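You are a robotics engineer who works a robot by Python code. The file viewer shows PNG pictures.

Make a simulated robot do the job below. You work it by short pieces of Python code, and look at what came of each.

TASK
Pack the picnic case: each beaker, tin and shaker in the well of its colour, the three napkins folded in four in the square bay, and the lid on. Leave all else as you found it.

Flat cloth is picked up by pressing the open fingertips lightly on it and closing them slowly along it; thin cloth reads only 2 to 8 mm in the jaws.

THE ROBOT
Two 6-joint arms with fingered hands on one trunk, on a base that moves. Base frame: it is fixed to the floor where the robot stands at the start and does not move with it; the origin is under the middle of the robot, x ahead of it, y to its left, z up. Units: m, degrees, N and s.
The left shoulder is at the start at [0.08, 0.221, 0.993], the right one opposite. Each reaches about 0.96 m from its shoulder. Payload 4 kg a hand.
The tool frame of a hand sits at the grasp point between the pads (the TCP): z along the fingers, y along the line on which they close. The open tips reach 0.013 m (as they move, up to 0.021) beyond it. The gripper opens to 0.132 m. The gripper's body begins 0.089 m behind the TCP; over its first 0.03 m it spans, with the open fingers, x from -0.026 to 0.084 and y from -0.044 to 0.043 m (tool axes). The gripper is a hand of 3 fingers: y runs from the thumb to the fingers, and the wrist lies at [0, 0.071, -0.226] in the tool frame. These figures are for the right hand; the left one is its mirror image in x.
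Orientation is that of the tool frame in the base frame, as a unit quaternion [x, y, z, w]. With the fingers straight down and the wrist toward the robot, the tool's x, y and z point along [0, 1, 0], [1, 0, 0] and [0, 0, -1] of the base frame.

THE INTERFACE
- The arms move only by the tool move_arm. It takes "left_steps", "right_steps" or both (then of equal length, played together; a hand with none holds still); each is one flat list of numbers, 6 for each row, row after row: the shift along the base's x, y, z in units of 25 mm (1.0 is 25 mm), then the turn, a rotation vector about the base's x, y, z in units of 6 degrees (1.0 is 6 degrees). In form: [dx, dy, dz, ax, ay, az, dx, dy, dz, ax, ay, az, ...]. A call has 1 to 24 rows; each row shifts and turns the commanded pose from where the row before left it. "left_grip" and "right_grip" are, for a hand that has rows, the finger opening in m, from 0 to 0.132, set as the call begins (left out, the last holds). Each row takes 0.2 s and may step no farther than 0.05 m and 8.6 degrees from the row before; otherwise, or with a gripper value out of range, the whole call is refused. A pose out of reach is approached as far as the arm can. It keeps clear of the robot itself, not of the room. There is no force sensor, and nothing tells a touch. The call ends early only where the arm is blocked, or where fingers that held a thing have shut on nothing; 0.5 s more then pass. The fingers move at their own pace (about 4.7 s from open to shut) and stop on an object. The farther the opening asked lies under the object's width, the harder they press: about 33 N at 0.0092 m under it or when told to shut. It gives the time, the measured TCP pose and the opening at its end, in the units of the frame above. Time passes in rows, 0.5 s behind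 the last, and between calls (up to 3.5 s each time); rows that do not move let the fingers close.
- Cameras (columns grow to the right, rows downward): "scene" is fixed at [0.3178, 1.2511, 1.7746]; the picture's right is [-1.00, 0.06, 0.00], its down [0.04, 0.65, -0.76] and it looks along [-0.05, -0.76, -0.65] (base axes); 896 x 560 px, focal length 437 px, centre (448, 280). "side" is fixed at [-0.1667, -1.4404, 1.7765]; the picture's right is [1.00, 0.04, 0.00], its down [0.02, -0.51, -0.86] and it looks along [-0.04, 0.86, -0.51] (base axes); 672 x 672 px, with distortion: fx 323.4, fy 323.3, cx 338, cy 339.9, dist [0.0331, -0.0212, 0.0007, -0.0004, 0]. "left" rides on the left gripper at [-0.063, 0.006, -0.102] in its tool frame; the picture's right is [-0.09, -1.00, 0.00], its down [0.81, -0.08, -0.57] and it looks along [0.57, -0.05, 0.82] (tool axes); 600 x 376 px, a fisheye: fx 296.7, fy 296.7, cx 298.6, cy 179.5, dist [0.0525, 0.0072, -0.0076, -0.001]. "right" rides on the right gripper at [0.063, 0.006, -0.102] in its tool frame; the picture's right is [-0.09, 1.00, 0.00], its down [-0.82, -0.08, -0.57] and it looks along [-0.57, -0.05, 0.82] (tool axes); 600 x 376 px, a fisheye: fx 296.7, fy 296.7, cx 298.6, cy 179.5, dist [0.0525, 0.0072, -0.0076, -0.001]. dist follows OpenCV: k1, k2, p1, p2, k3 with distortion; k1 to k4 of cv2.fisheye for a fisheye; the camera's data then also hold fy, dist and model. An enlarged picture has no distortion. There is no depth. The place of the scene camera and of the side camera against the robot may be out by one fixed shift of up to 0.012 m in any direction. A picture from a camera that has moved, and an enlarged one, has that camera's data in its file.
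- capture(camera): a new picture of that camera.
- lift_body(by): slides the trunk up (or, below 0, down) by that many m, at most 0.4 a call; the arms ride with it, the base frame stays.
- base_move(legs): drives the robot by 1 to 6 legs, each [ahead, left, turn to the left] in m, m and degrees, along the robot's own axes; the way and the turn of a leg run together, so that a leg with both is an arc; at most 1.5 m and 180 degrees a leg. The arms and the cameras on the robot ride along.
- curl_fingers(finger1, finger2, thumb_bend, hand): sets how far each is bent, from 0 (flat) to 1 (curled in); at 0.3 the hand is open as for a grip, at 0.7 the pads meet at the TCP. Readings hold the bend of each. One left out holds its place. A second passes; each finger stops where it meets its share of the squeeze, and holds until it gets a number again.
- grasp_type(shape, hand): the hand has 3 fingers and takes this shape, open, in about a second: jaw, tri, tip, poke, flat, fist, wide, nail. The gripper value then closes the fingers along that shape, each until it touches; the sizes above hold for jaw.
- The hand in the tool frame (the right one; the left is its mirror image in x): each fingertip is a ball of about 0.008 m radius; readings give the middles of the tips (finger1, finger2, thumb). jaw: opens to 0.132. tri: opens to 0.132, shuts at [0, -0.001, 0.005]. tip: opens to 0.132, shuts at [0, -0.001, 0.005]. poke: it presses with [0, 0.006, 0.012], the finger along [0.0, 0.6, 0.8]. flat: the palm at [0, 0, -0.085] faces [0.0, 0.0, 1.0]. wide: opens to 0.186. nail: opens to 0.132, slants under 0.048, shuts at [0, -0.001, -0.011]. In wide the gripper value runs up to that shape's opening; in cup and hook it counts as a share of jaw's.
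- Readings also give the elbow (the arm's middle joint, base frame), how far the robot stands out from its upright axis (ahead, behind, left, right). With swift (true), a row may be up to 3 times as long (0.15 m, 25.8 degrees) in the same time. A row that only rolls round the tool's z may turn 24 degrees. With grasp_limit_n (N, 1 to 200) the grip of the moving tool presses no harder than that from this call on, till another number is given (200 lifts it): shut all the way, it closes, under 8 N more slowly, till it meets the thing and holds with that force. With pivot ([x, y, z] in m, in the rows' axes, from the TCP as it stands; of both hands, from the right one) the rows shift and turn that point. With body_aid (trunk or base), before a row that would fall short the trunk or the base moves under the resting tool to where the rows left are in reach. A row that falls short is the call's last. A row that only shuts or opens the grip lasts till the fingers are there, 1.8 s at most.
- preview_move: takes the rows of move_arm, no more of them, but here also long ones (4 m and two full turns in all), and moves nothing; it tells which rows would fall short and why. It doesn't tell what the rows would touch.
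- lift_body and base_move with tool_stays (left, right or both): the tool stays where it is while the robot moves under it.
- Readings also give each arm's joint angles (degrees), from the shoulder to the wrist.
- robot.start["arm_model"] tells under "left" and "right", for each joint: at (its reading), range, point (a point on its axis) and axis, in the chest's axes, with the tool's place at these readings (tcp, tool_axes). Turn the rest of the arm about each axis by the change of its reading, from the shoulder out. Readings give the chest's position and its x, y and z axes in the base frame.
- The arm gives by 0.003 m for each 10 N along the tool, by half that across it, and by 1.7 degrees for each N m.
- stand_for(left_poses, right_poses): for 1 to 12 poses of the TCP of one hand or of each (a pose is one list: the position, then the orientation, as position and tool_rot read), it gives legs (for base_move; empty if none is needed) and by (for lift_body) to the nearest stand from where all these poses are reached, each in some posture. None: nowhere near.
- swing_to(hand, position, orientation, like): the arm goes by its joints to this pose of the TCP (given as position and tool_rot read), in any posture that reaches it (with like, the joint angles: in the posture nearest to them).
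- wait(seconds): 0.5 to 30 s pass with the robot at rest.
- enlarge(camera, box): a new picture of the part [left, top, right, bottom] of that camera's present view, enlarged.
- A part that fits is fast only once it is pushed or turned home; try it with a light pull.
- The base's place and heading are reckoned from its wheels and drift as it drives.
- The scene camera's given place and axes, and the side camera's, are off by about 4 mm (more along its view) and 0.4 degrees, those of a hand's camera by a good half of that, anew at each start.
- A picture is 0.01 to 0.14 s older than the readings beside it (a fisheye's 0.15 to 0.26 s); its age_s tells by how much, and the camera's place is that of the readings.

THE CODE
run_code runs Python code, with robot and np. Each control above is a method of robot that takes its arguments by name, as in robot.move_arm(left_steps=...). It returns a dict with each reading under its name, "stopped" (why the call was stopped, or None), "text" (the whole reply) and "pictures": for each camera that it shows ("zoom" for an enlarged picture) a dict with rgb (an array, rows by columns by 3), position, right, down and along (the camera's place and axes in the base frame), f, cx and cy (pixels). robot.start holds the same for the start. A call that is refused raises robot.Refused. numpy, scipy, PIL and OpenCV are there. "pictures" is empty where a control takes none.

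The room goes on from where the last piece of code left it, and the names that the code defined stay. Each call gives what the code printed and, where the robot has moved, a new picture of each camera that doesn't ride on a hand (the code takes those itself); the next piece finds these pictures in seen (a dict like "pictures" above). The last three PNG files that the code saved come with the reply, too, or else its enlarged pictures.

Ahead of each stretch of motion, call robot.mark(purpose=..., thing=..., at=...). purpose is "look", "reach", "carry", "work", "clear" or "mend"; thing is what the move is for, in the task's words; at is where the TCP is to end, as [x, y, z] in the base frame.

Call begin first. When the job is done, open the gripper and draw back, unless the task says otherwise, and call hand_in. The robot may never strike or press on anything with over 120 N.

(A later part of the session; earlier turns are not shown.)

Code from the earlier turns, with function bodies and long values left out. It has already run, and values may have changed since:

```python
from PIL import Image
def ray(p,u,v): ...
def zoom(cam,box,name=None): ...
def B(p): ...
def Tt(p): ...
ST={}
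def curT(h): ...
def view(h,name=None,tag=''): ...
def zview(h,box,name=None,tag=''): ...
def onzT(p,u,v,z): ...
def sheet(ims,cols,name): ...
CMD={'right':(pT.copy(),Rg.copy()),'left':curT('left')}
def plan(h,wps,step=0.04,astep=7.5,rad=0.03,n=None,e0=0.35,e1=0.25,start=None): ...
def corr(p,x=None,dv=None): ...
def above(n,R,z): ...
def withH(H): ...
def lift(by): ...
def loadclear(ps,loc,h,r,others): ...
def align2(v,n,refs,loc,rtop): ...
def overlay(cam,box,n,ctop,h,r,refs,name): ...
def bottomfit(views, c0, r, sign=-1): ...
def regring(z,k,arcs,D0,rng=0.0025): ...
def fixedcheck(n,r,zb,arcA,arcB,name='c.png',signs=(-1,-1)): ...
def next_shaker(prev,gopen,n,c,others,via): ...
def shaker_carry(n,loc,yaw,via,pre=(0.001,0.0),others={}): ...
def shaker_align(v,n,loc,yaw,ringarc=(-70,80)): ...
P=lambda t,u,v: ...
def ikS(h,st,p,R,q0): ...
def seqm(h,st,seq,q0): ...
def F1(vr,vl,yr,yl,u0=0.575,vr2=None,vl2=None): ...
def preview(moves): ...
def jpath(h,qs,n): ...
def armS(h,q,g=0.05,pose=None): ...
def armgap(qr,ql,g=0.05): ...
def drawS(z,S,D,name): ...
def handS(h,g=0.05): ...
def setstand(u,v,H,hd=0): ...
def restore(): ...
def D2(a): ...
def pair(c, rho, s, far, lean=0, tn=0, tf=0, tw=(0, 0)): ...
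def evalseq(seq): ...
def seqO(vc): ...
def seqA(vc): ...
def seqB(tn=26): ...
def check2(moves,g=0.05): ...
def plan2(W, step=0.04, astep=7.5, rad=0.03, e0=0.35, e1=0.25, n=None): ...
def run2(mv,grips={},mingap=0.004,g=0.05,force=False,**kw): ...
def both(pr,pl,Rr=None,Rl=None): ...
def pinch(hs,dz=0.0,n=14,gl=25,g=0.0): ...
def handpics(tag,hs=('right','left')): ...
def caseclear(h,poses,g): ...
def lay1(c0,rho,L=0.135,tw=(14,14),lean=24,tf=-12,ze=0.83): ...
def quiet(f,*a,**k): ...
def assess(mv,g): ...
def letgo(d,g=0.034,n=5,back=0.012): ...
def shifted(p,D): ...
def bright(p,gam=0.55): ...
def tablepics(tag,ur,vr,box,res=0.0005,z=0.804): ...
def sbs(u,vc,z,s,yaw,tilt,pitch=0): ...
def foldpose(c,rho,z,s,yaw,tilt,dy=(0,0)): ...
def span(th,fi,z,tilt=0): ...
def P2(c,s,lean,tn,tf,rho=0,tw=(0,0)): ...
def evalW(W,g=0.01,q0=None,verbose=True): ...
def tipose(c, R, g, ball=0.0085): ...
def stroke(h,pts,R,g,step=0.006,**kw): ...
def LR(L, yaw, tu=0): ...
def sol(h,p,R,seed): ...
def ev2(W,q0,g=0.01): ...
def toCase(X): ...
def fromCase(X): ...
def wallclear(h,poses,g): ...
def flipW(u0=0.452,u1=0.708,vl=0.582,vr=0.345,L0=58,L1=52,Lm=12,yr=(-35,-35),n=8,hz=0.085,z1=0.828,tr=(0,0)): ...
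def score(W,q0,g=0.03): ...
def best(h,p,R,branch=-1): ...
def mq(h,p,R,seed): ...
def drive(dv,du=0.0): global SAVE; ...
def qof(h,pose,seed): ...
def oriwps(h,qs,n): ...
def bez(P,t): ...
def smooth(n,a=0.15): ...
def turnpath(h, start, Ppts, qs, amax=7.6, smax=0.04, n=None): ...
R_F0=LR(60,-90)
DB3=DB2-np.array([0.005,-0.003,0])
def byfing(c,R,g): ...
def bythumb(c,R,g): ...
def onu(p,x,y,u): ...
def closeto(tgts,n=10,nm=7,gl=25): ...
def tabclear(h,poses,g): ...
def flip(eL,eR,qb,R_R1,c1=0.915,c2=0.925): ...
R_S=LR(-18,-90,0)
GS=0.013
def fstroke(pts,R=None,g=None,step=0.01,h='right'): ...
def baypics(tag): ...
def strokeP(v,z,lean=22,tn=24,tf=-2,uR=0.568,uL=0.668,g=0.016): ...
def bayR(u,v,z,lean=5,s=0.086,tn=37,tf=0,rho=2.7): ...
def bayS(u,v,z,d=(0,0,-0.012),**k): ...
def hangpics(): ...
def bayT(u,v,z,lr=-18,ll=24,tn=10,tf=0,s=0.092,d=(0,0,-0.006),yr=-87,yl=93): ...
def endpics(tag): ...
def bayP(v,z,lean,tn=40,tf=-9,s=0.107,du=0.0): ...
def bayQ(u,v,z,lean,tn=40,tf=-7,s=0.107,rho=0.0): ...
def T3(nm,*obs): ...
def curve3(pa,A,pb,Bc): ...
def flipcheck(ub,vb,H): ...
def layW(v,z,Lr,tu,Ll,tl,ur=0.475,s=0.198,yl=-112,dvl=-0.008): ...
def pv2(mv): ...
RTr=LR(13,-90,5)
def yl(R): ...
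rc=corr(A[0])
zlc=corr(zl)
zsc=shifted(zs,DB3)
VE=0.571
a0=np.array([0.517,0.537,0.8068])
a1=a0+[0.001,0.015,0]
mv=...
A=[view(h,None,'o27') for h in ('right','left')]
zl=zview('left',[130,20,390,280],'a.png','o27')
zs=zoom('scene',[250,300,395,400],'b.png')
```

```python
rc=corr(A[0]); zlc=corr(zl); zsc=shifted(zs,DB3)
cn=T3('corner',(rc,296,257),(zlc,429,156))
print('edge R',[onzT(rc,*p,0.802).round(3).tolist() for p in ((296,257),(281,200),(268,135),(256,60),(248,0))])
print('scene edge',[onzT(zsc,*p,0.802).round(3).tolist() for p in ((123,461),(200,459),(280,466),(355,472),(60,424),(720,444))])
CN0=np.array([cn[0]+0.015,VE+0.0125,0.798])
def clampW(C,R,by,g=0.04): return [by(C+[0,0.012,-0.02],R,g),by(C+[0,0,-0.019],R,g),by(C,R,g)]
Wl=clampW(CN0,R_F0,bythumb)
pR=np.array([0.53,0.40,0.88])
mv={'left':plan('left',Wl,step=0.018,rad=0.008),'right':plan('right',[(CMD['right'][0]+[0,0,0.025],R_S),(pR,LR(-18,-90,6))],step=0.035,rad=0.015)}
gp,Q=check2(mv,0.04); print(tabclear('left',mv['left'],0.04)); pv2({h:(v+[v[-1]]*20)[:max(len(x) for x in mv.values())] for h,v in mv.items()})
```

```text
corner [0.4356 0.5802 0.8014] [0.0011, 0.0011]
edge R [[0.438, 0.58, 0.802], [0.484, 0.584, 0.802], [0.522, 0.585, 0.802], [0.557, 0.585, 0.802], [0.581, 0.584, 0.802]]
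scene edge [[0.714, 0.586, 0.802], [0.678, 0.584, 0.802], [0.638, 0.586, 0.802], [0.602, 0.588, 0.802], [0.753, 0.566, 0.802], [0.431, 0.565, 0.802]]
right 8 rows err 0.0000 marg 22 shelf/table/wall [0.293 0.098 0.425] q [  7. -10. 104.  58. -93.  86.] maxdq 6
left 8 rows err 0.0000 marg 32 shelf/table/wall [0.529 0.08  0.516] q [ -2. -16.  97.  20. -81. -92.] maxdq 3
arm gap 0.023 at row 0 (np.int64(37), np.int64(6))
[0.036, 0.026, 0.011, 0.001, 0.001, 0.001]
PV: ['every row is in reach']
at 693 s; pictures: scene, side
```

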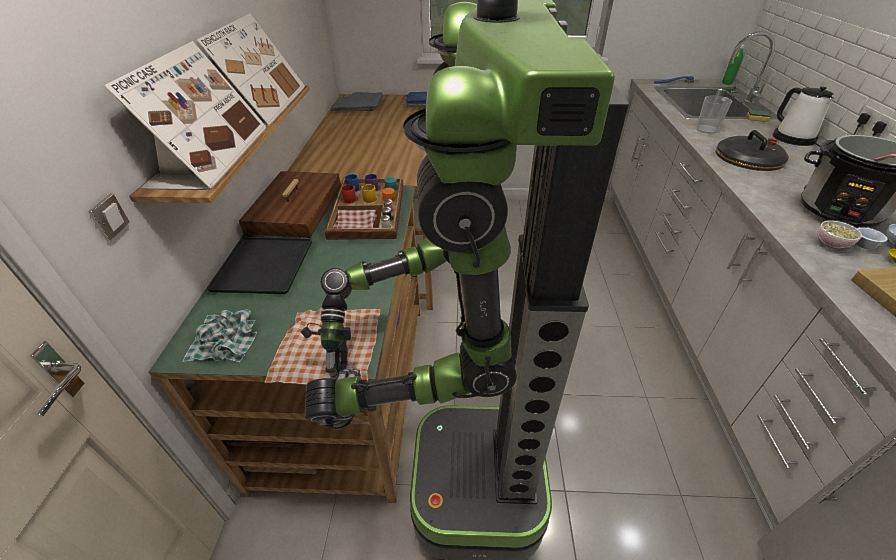

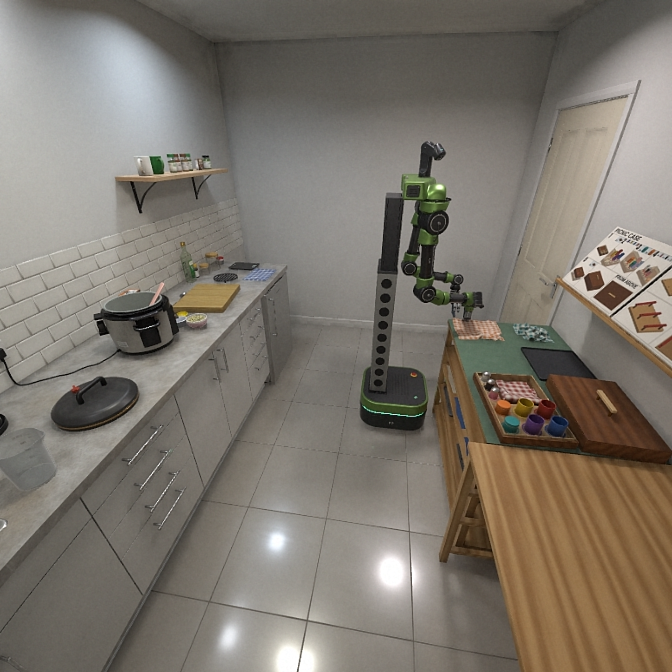

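```python
a2=a1+[0,0.009,0]
robot.mark(purpose='work',thing='orange napkin, edge out over the table end',at=B(byfing(a2,R_S,GS)[0]).tolist())
run2({'right':[byfing(a1+(a2-a1)*t,R_S,GS) for t in (0.3,0.7,1.0)]},{},g=0.04,force=True)
A=[view(h,None,'o28') for h in ('right','left')]; sheet([Image.fromarray(a_['rgb']) for a_ in A],2,'c.png')
zl=zview('left',[130,20,390,280],'a.png','o28')
zs=zoom('scene',[250,300,395,400],'b.png')
```

```text
right 3 rows err 0.0001 marg 47 shelf/table/wall [0.301 0.083 0.425] q [-22.  -3.  86.  58. -67.  97.] maxdq 1
arm gap 0.020 at row 2 (np.int64(39), np.int64(6))
right 3 rows err 0.0001 marg 47 shelf/table/wall [0.301 0.083 0.425] q [-22.  -3.  86.  58. -67.  97.] maxdq 1
  right at [0.5186 0.5728 0.8184] off [ 0.6 -0.9  2.2] 0.3 deg gap 0.0128 H 1.4624
at 694 s; pictures: scene, side, c.png, a.png, b.png
```

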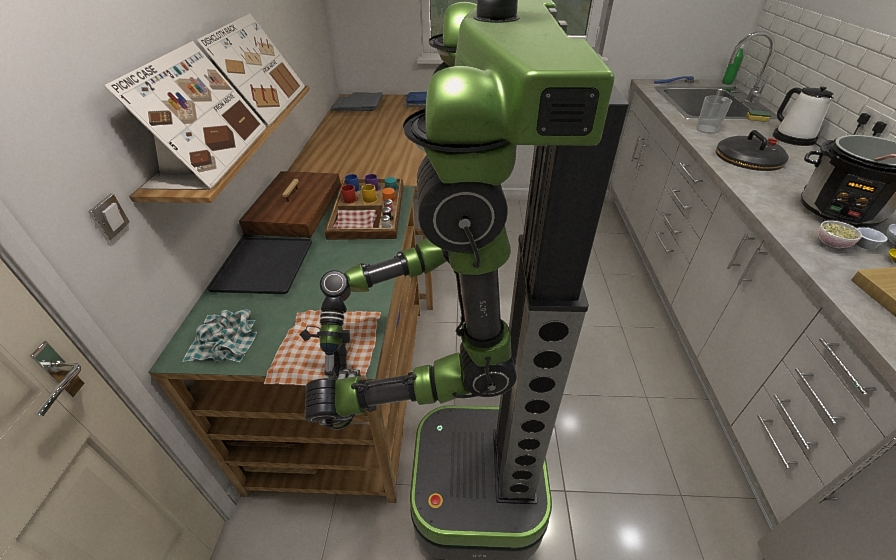

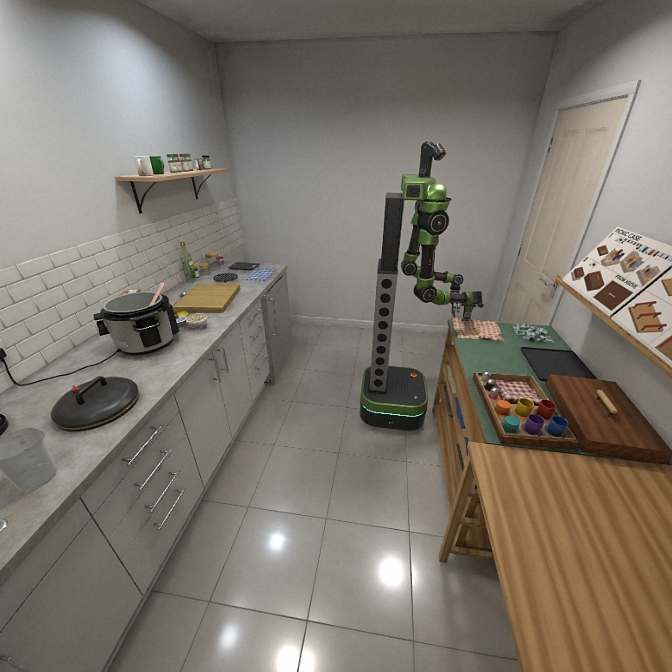

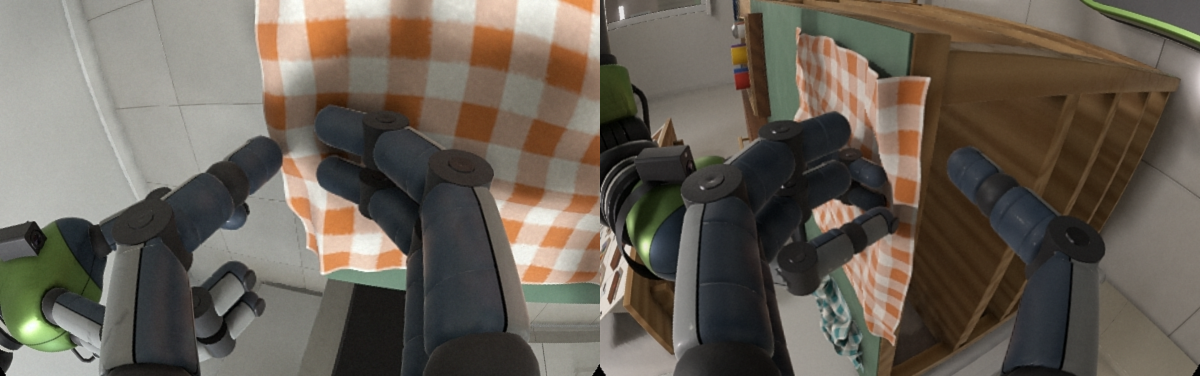

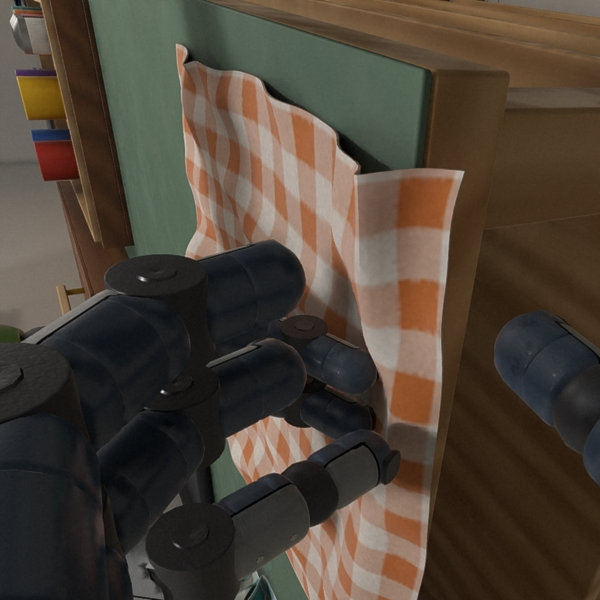

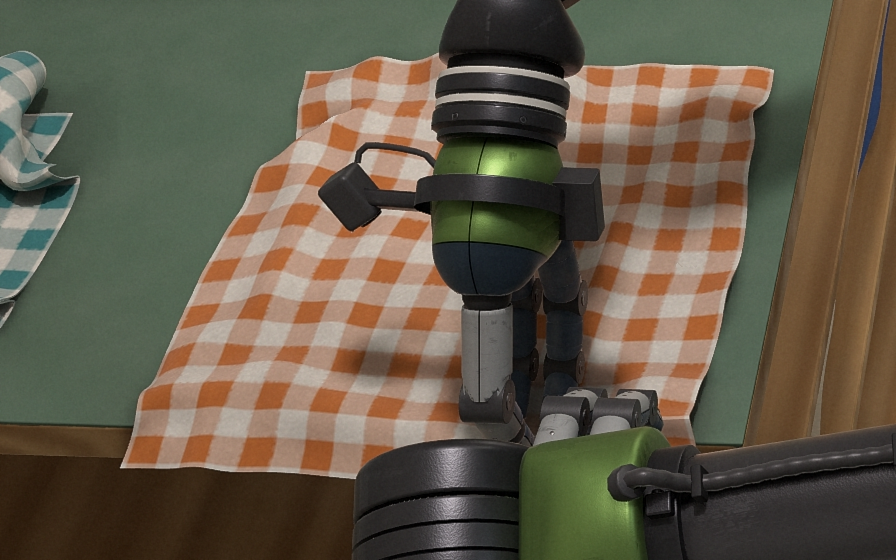

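```python
T3('corner',(corr(A[0]),320,274),(corr(zl),464,171))
pR=np.array([0.53,0.40,0.88])
mv={'left':plan('left',[bythumb([0.453,0.604,0.776],R_F0,0.04)],step=0.008),'right':plan('right',[(CMD['right'][0]+[0,0,0.025],R_S),(pR,LR(-18,-90,6))],step=0.035,rad=0.015)}
robot.mark(purpose='reach',thing='orange napkin, near corner',at=B(bythumb(CN0,R_F0,0.04)[0]).tolist())
run2(mv,{},g=0.04)
A=[view(h,None,'o29') for h in ('right','left')]; sheet([Image.fromarray(a_['rgb']) for a_ in A],2,'c.png')
zl=zview('left',[170,20,430,280],'a.png','o29')
zs=zoom('scene',[250,300,395,400],'b.png')
```

```text
corner [0.4329 0.5788 0.7992] [0.0087, 0.0087]
right 8 rows err 0.0000 marg 22 shelf/table/wall [0.293 0.098 0.425] q [  7. -10. 104.  58. -93.  86.] maxdq 6
left 8 rows err 0.0001 marg 31 shelf/table/wall [0.547 0.094 0.514] q [  2. -15.  92.  20. -79. -97.] maxdq 1
arm gap 0.021 at row 0 (np.int64(37), np.int64(6))
left 8 rows err 0.0001 marg 31 shelf/table/wall [0.547 0.094 0.514] q [  2. -15.  92.  20. -79. -97.] maxdq 1
right 8 rows err 0.0000 marg 22 shelf/table/wall [0.293 0.098 0.425] q [  7. -10. 104.  58. -93.  86.] maxdq 6
  left at [0.453  0.5932 0.8035] off [-0.  -0.   0.8] 0.2 deg gap 0.0396 H 1.4624
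  right at [0.5295 0.4007 0.8805] off [-0.5  0.7  0.5] 0.2 deg gap 0.0121 H 1.4624
at 696 s; pictures: scene, side, c.png, a.png, b.png
```

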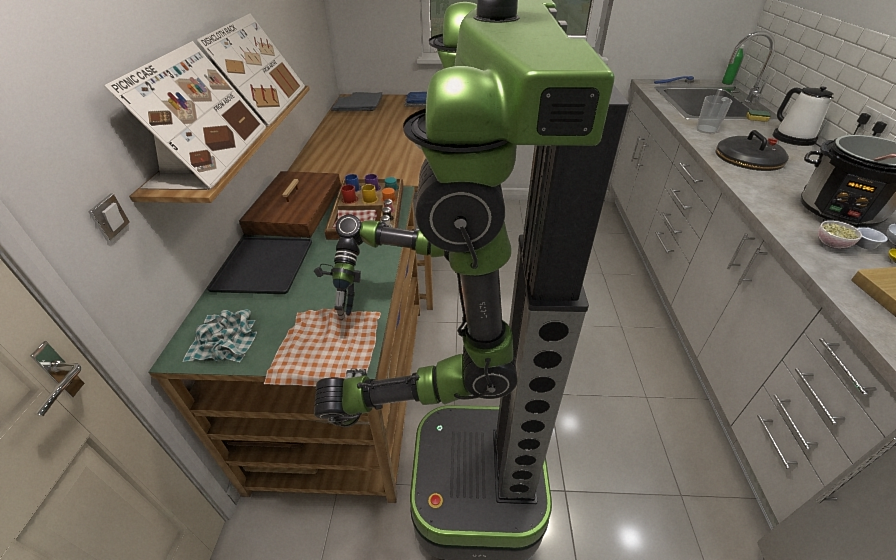

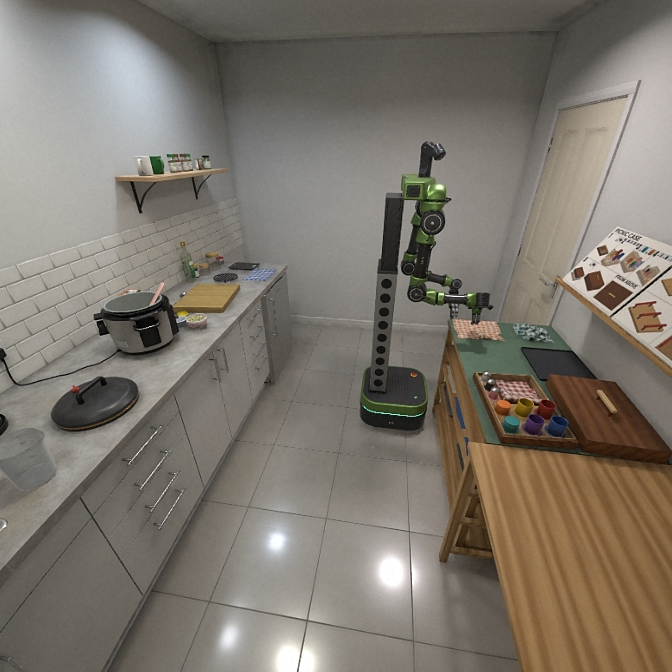

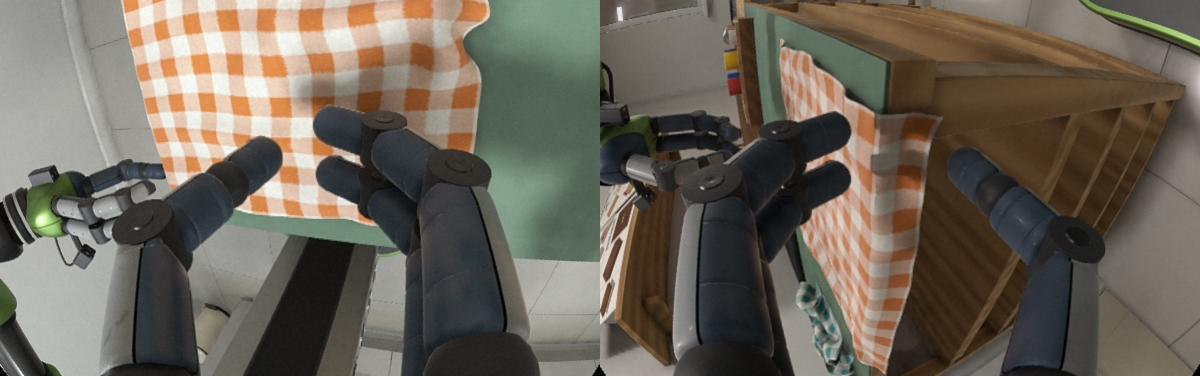

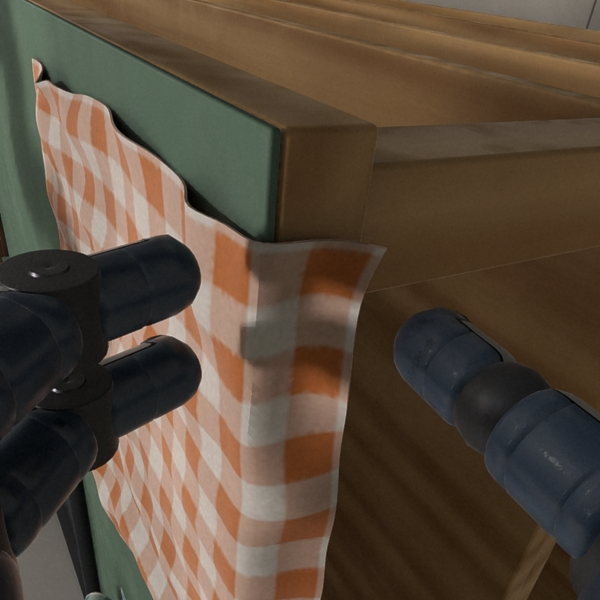

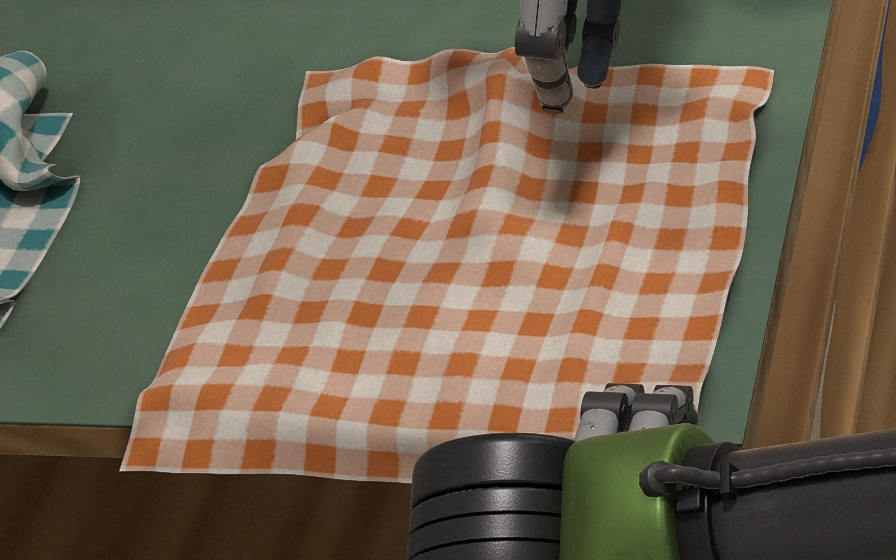

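```python
zlc=corr(zl)
def onU(p,x,y,u):
    o,d=ray(p,x,y); o=Tt(o); d=Tt(d); return o+d*(u-o[0])/d[0]
def onV(p,x,y,v):
    o,d=ray(p,x,y); o=Tt(o); d=Tt(d); return o+d*(v-o[1])/d[1]
print('table corner top',onzT(zlc,281,127,0.80),'bottom',onzT(zlc,376,127,0.775))
print('side edge at table end',onzT(zlc,250,241,0.803),onV(zlc,250,241,0.572))
for u in (0.434,0.438,0.442): print('tip',onU(zlc,387,249,u))
print('leg near-left edge',[onU(zlc,600,120,u).round(3) for u in (0.425,0.43,0.435)],'far edge',[onV(zlc,368,291,v).round(3) for v in (0.55,0.56,0.565)])
zsc=shifted(zs,DB3)
print('scene mid edge',[onzT(zsc,410,481,z).round(3) for z in (0.80,0.79,0.78)],'far',[onzT(zsc,120,471,z).round(3) for z in (0.80,0.79)])
```

```text
table corner top [0.4166 0.5738 0.8   ] bottom [0.4179 0.5713 0.775 ]
side edge at table end [0.4413 0.5692 0.803 ] [0.4399 0.572  0.8045]
tip [0.434  0.5961 0.7873]
tip [0.438  0.5887 0.7807]
tip [0.442  0.5812 0.7741]
leg near-left edge [array([0.425, 0.546, 0.659]), array([0.43 , 0.527, 0.63 ]), array([0.435, 0.508, 0.601])] far edge [array([0.472, 0.55 , 0.751]), array([0.466, 0.56 , 0.759]), array([0.463, 0.565, 0.764])]
scene mid edge [array([0.575, 0.591, 0.8  ]), array([0.579, 0.584, 0.79 ]), array([0.583, 0.577, 0.78 ])] far [array([0.715, 0.59 , 0.8  ]), array([0.72 , 0.583, 0.79 ])]
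at 696 s; pictures: none, as the robot has not moved
```

```python
CN0=np.array([0.4535,0.5835,0.798]); g_=0.05
Wl=[bythumb(CN0+[0,0.018,-0.034],R_F0,g_),bythumb(CN0+[0,-0.0005,-0.034],R_F0,g_),bythumb(CN0,R_F0,g_)]
ps=plan('left',Wl,step=0.012,rad=0.005); print(tabclear('left',ps,g_))
robot.mark(purpose='reach',thing='orange napkin, near corner',at=B(bythumb(CN0,R_F0,0.002)[0]).tolist())
run2({'left':ps},{'left':g_},g=g_,force=True)
zl=zview('left',[170,20,430,280],'a.png','o30')
```

```text
[0.014, 0.011, 0.004, 0.001, 0.001, 0.001, 0.001, 0.001]
left 8 rows err 0.0001 marg 34 shelf/table/wall [0.525 0.073 0.523] q [ -3. -16.  97.  20. -81. -91.] maxdq 2
arm gap 0.114 at row 7 (np.int64(31), np.int64(0))
left 8 rows err 0.0001 marg 34 shelf/table/wall [0.525 0.073 0.523] q [ -3. -16.  97.  20. -81. -91.] maxdq 2
  left at [0.4535 0.5703 0.8294] off [-0.   0.1  0.4] 0.2 deg gap 0.0495 H 1.4624
at 698 s; pictures: scene, side, a.png
```

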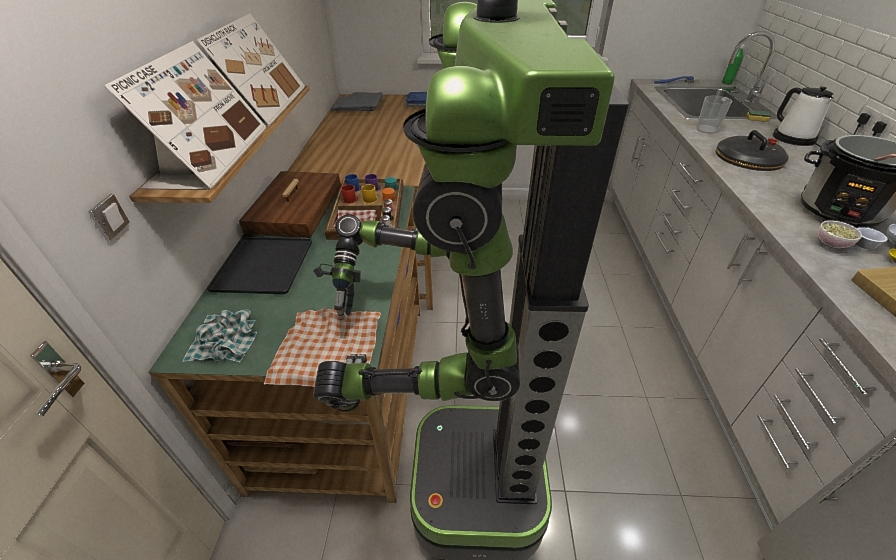

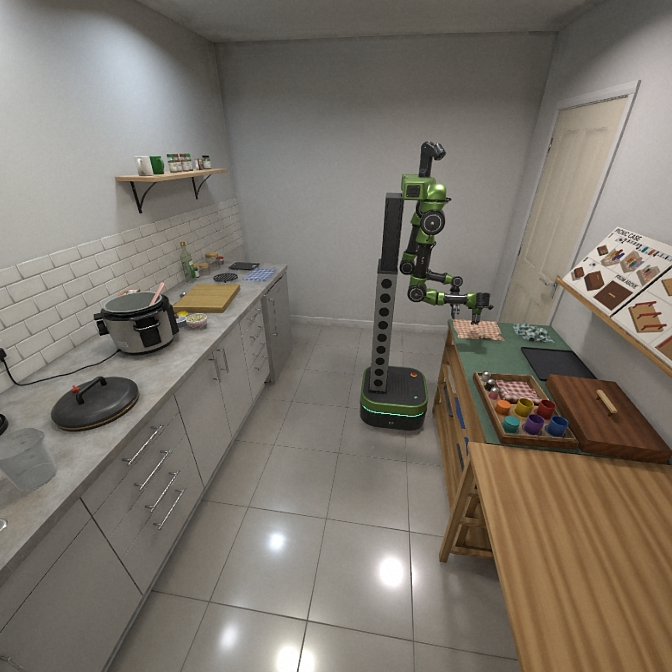

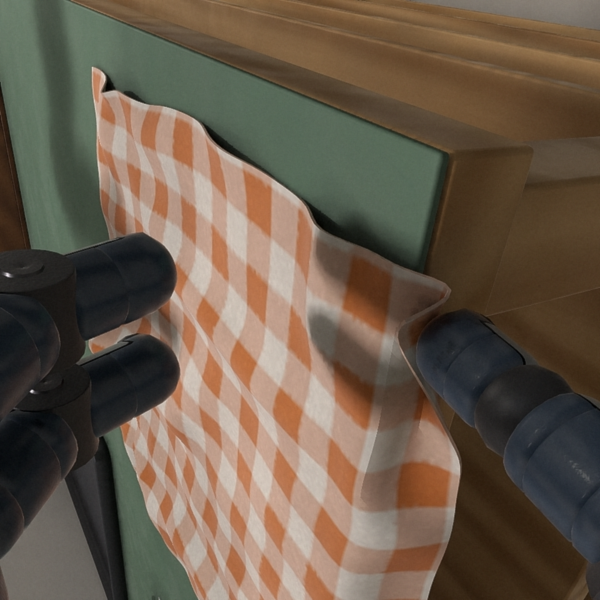

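```python
zr=zview('right',[130,140,230,240],'b.png','o30')
zl2=zview('left',[300,110,420,230],'a.png','o30')
zs=zoom('scene',[310,345,380,400],'c.png')
```

```text
at 698 s; pictures: b.png, a.png, c.png
```

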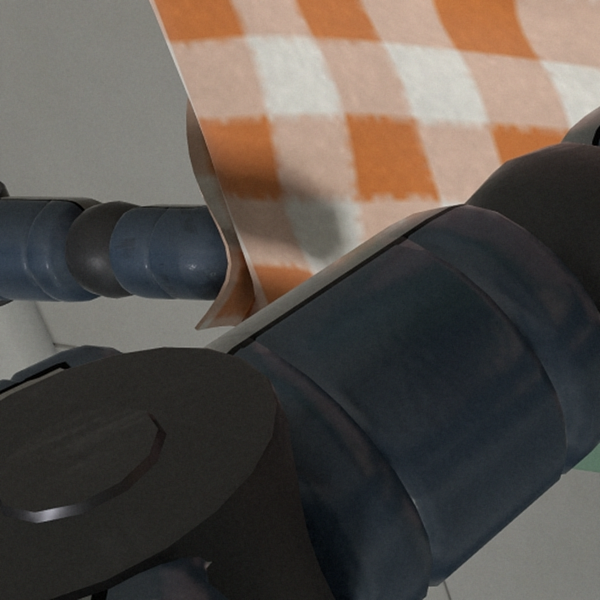

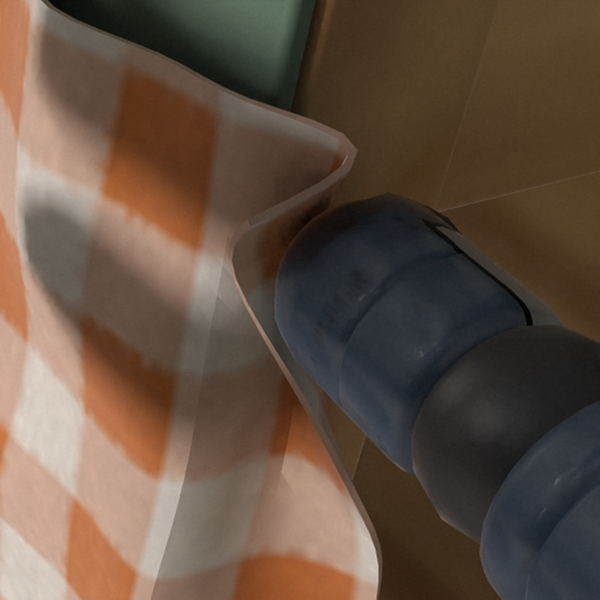

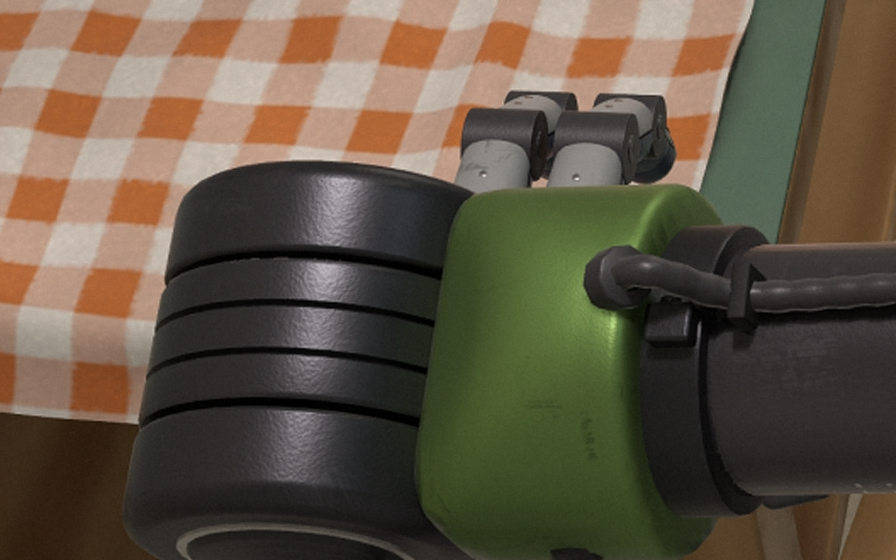

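```python
print({h:(curT(h)[0].round(4).tolist(),CMD[h][0].round(4).tolist()) for h in CMD})
a0=np.array([0.505,0.43,0.8085]); a1=a0+[0,-0.0115,0]
pr_=plan('right',[bythumb(a0+[0,0,0.018],RTr,GS),bythumb(a0,RTr,GS)],step=0.022,rad=0.008)+[bythumb(a0+(a1-a0)*t,RTr,GS) for t in (0,0.3,0.7,1.0)]
pl_=plan('left',[bythumb(CN0+[0,0.016,-0.008],R_F0,g_),bythumb(CN0+[0,0.02,-0.024],R_F0,g_)],step=0.01,rad=0.005)
mv={'right':pr_,'left':pl_+[pl_[-1]]*(len(pr_)-len(pl_))}
robot.mark(purpose='mend',thing='orange napkin, overhang',at=B(pr_[-1][0]).tolist())
if pv2(mv): run2(mv,{},g=0.04,force=True)
A=[view(h,None,'o31') for h in ('right','left')]; sheet([Image.fromarray(a_['rgb']) for a_ in A],2,'c.png')
zl=zview('left',[170,20,430,280],'a.png','o31')
zs=zoom('scene',[250,300,395,400],'b.png')
```

```text
{'right': ([0.5298, 0.4008, 0.8806], [0.53, 0.4, 0.88]), 'left': ([0.4535, 0.5703, 0.8294], [0.4535, 0.5702, 0.829])}
PV: ['every row is in reach']
right 12 rows err 0.0001 marg 24 shelf/table/wall [0.295 0.084 0.427] q [-16. -11. 102.  25. -79. 102.] maxdq 7
left 12 rows err 0.0001 marg 34 shelf/table/wall [0.528 0.091 0.523] q [  1. -15.  92.  20. -79. -96.] maxdq 2
arm gap 0.080 at row 7 (np.int64(39), np.int64(0))
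right 12 rows err 0.0001 marg 24 shelf/table/wall [0.295 0.084 0.427] q [-16. -11. 102.  25. -79. 102.] maxdq 7
left 12 rows err 0.0001 marg 34 shelf/table/wall [0.528 0.091 0.523] q [  1. -15.  92.  20. -79. -96.] maxdq 2
  right at [0.5046 0.4075 0.8187] off [-0.1  2.7  2.9] 0.4 deg gap 0.0117 H 1.4624
  left at [0.4531 0.5906 0.8051] off [-0.4  0.4  0.1] 0.2 deg gap 0.0495 H 1.4624
at 702 s; pictures: scene, side, c.png, a.png, b.png
```

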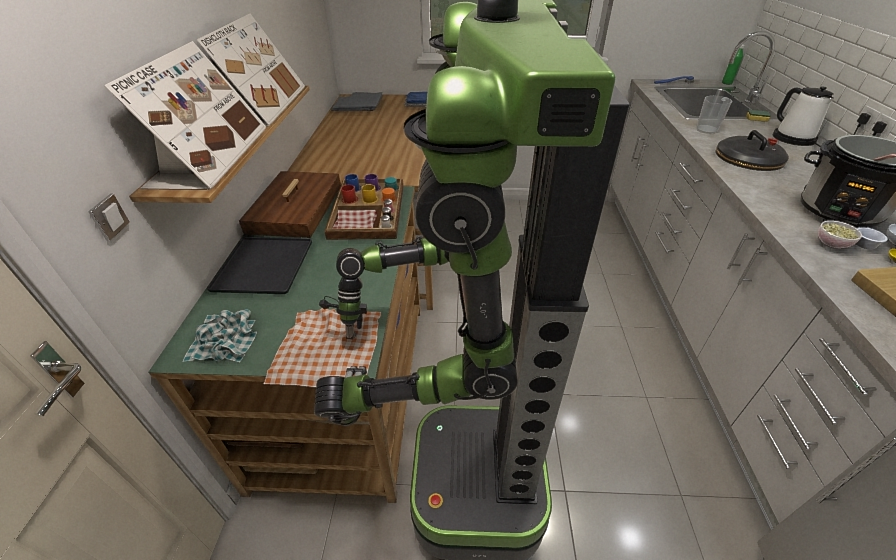

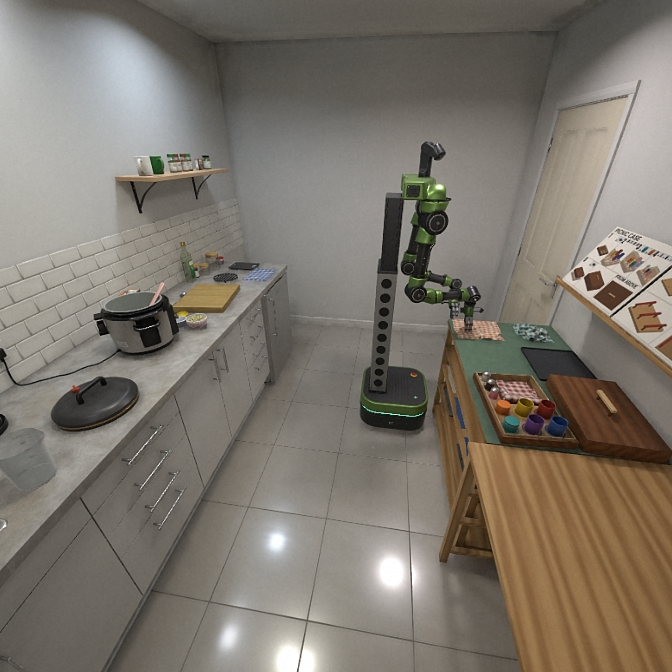

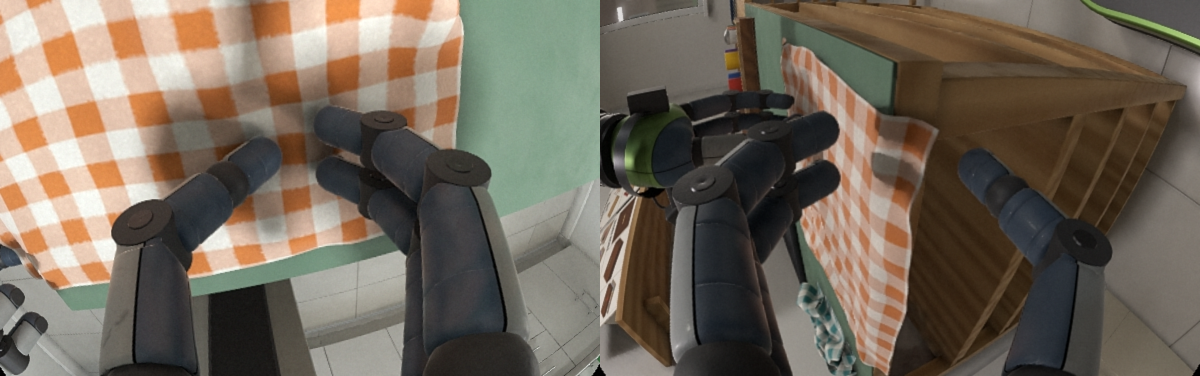

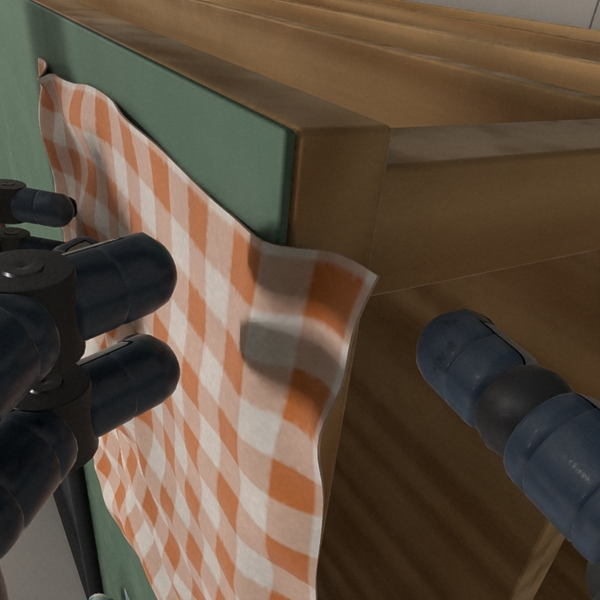

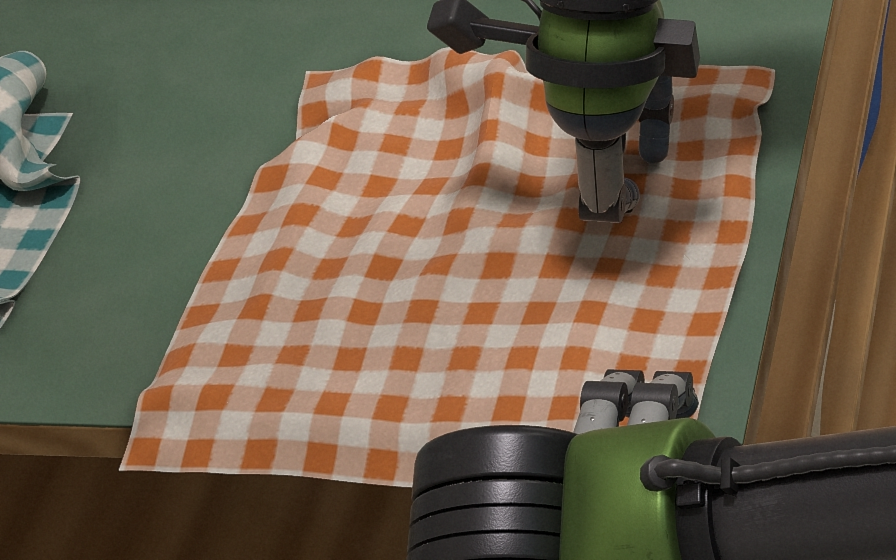

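```python
print({h:(curT(h)[0].round(4).tolist(),ST[h+'_finger_gap']) for h in CMD})
zlc=corr(zl)
print('table corner top',onzT(zlc,297,131,0.80),'bottom',onzT(zlc,389,128,0.775))
print('side edge at table end',onzT(zlc,262,241,0.803),onV(zlc,262,241,0.572))
for u in (0.436,0.439,0.442): print('tip',onU(zlc,377,276,u))
for px,u in (((352,345),0.454),((337,395),0.468),((318,440),0.483),((323,505),0.51)): print('hem',px,onU(zlc,*px,u).round(4))
zr=zview('right',[0,210,110,320],'a.png','o31')
zsc=shifted(zs,DB3)
print('scene mid edge',[onzT(zsc,410,486,z).round(3) for z in (0.80,0.79)],'far',[onzT(zsc,119,470,z).round(3) for z in (0.80,0.79)])
```

```text
{'right': ([0.5046, 0.4075, 0.8187], 0.0117), 'left': ([0.4531, 0.5906, 0.8051], 0.0495)}
table corner top [0.4165 0.5748 0.8   ] bottom [0.4175 0.5713 0.775 ]
side edge at table end [0.4403 0.5693 0.803 ] [0.4391 0.572  0.8045]
tip [0.436  0.5994 0.7951]
tip [0.439  0.5944 0.7908]
tip [0.442  0.5894 0.7865]
hem (352, 345) [0.454  0.5947 0.7943]
hem (337, 395) [0.468  0.5931 0.7947]
hem (318, 440) [0.483  0.5904 0.796 ]
hem (323, 505) [0.51   0.5889 0.7898]
scene mid edge [array([0.574, 0.593, 0.8  ]), array([0.578, 0.586, 0.79 ])] far [array([0.715, 0.59 , 0.8  ]), array([0.721, 0.583, 0.79 ])]
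at 702 s; pictures: a.png
```

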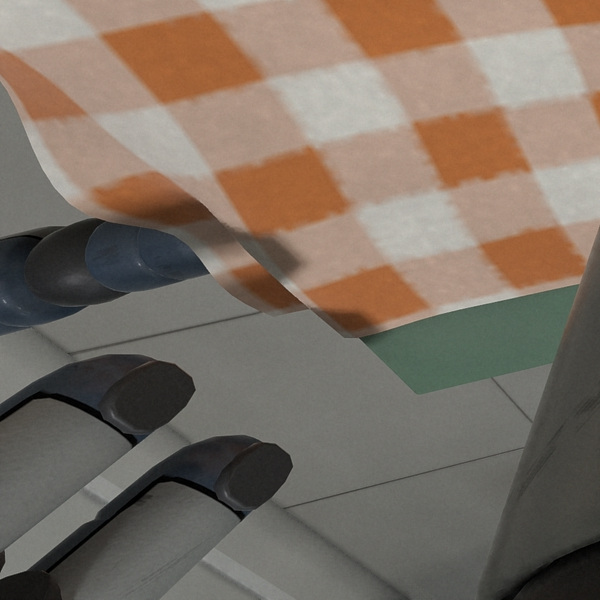

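```python
T3('tip',(corr(zr),272,315),(zlc,377,276))
CN0=np.array([0.4555,0.5835,0.7965])
Wl=[bythumb(CN0+[0,-0.002,-0.025],R_F0,g_),bythumb(CN0+[0,-0.002,-0.012],R_F0,g_),bythumb(CN0,R_F0,g_)]
ps=plan('left',Wl,step=0.011,rad=0.004); print(tabclear('left',ps,g_))
robot.mark(purpose='reach',thing='orange napkin, near corner',at=B(bythumb(CN0,R_F0,0.002)[0]).tolist())
run2({'left':ps},{},g=g_,force=True)
zl=zview('left',[170,20,430,280],'a.png','o32'); zr=zview('right',[0,210,110,320],'b.png','o32')
```

```text
tip [0.4413 0.5918 0.7882] [0.0006, 0.0006]
[0.016, 0.009, -0.0, -0.001, -0.0, 0.0, 0.001]
left 7 rows err 0.0001 marg 34 shelf/table/wall [0.524 0.073 0.523] q [ -3. -16.  97.  20. -81. -91.] maxdq 2
arm gap 0.060 at row 4 (np.int64(39), np.int64(0))
left 7 rows err 0.0001 marg 34 shelf/table/wall [0.524 0.073 0.523] q [ -3. -16.  97.  20. -81. -91.] maxdq 2
  left at [0.4557 0.5705 0.8279] off [0.2 0.2 0.4] 0.2 deg gap 0.0495 H 1.4624
at 704 s; pictures: scene, side, a.png, b.png
```

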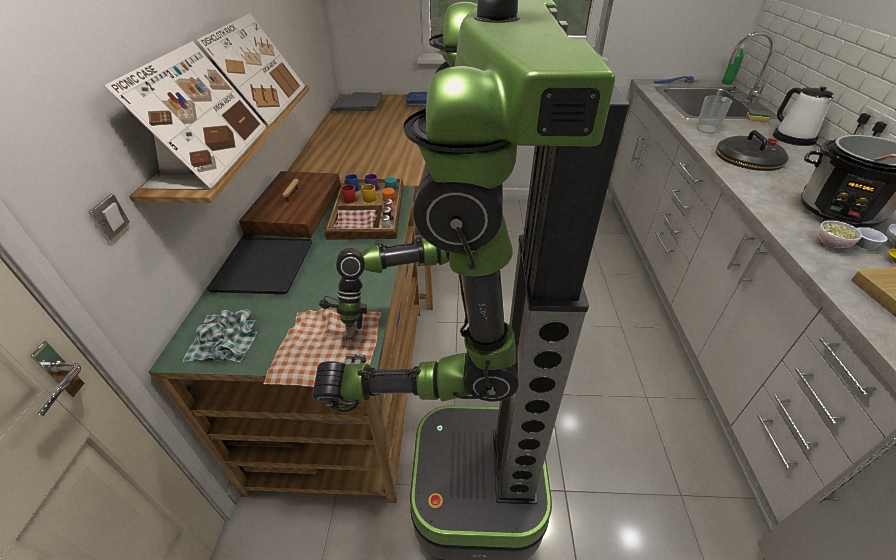

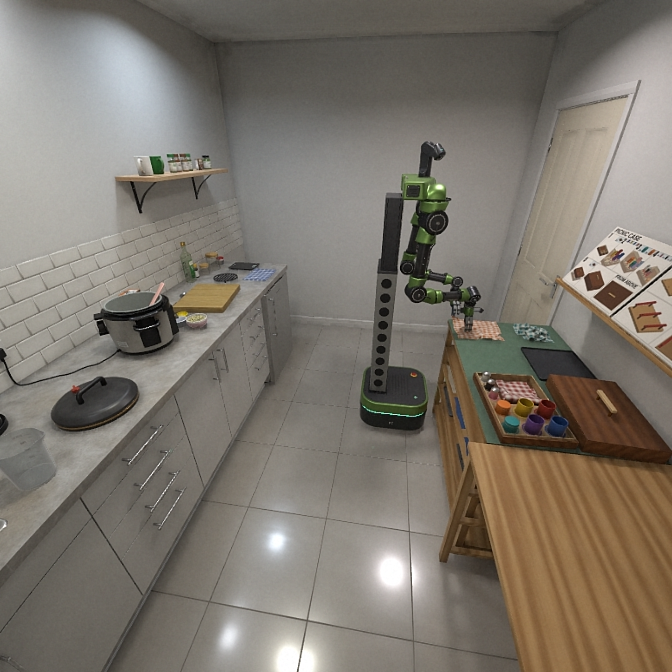

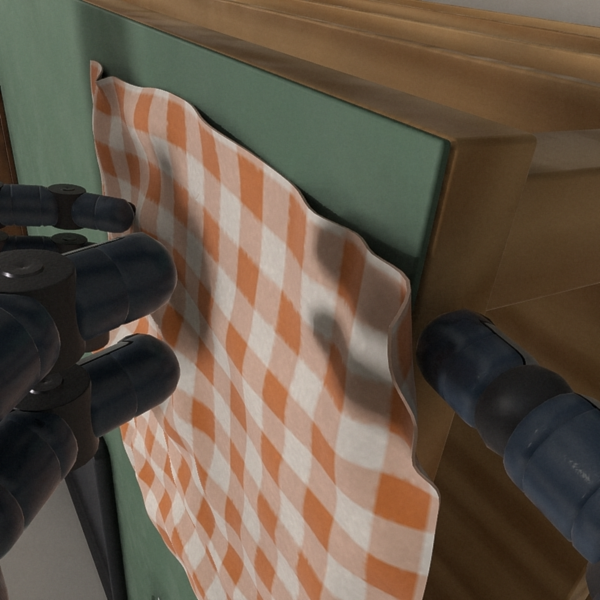

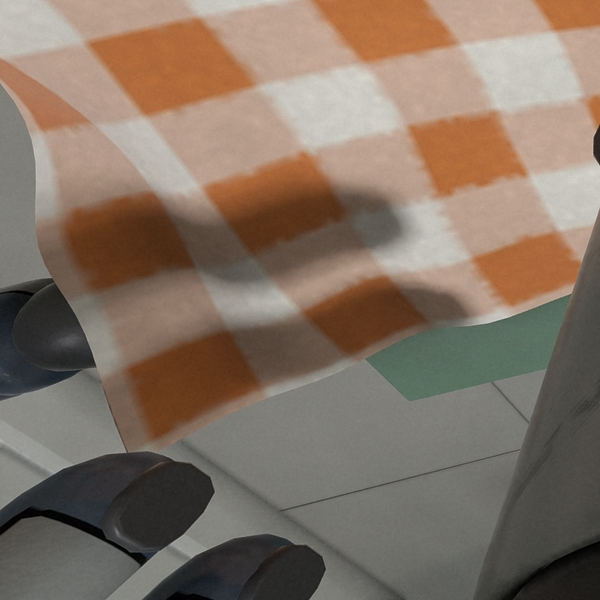

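```python
try: closeto({'left':bythumb(CN0+[0,0,0.001],R_F0,0.002)},n=11,nm=9)
except RuntimeError as e: print('ERR',e)
zl=zview('left',[170,20,430,280],'a.png','o33'); zr=zview('right',[0,210,110,320],'b.png','o33'); zs=zoom('scene',[250,300,395,400],'c.png')
```

```text
left 11 rows err 0.0000 marg 34 shelf/table/wall [0.525 0.086 0.522] q [ -0. -15.  93.  20. -79. -94.] maxdq 0
  left at [0.4552 0.5816 0.8092] off [-0.3 -0.6  1.5] 0.1 deg gap 0.0 H 1.4625
left [[-0.0117, 0.0069, 0.0066], [0.0121, 0.0054, 0.0059], [-0.0005, -0.0024, 0.0042]]
at 707 s; pictures: scene, side, a.png, b.png, c.png
```

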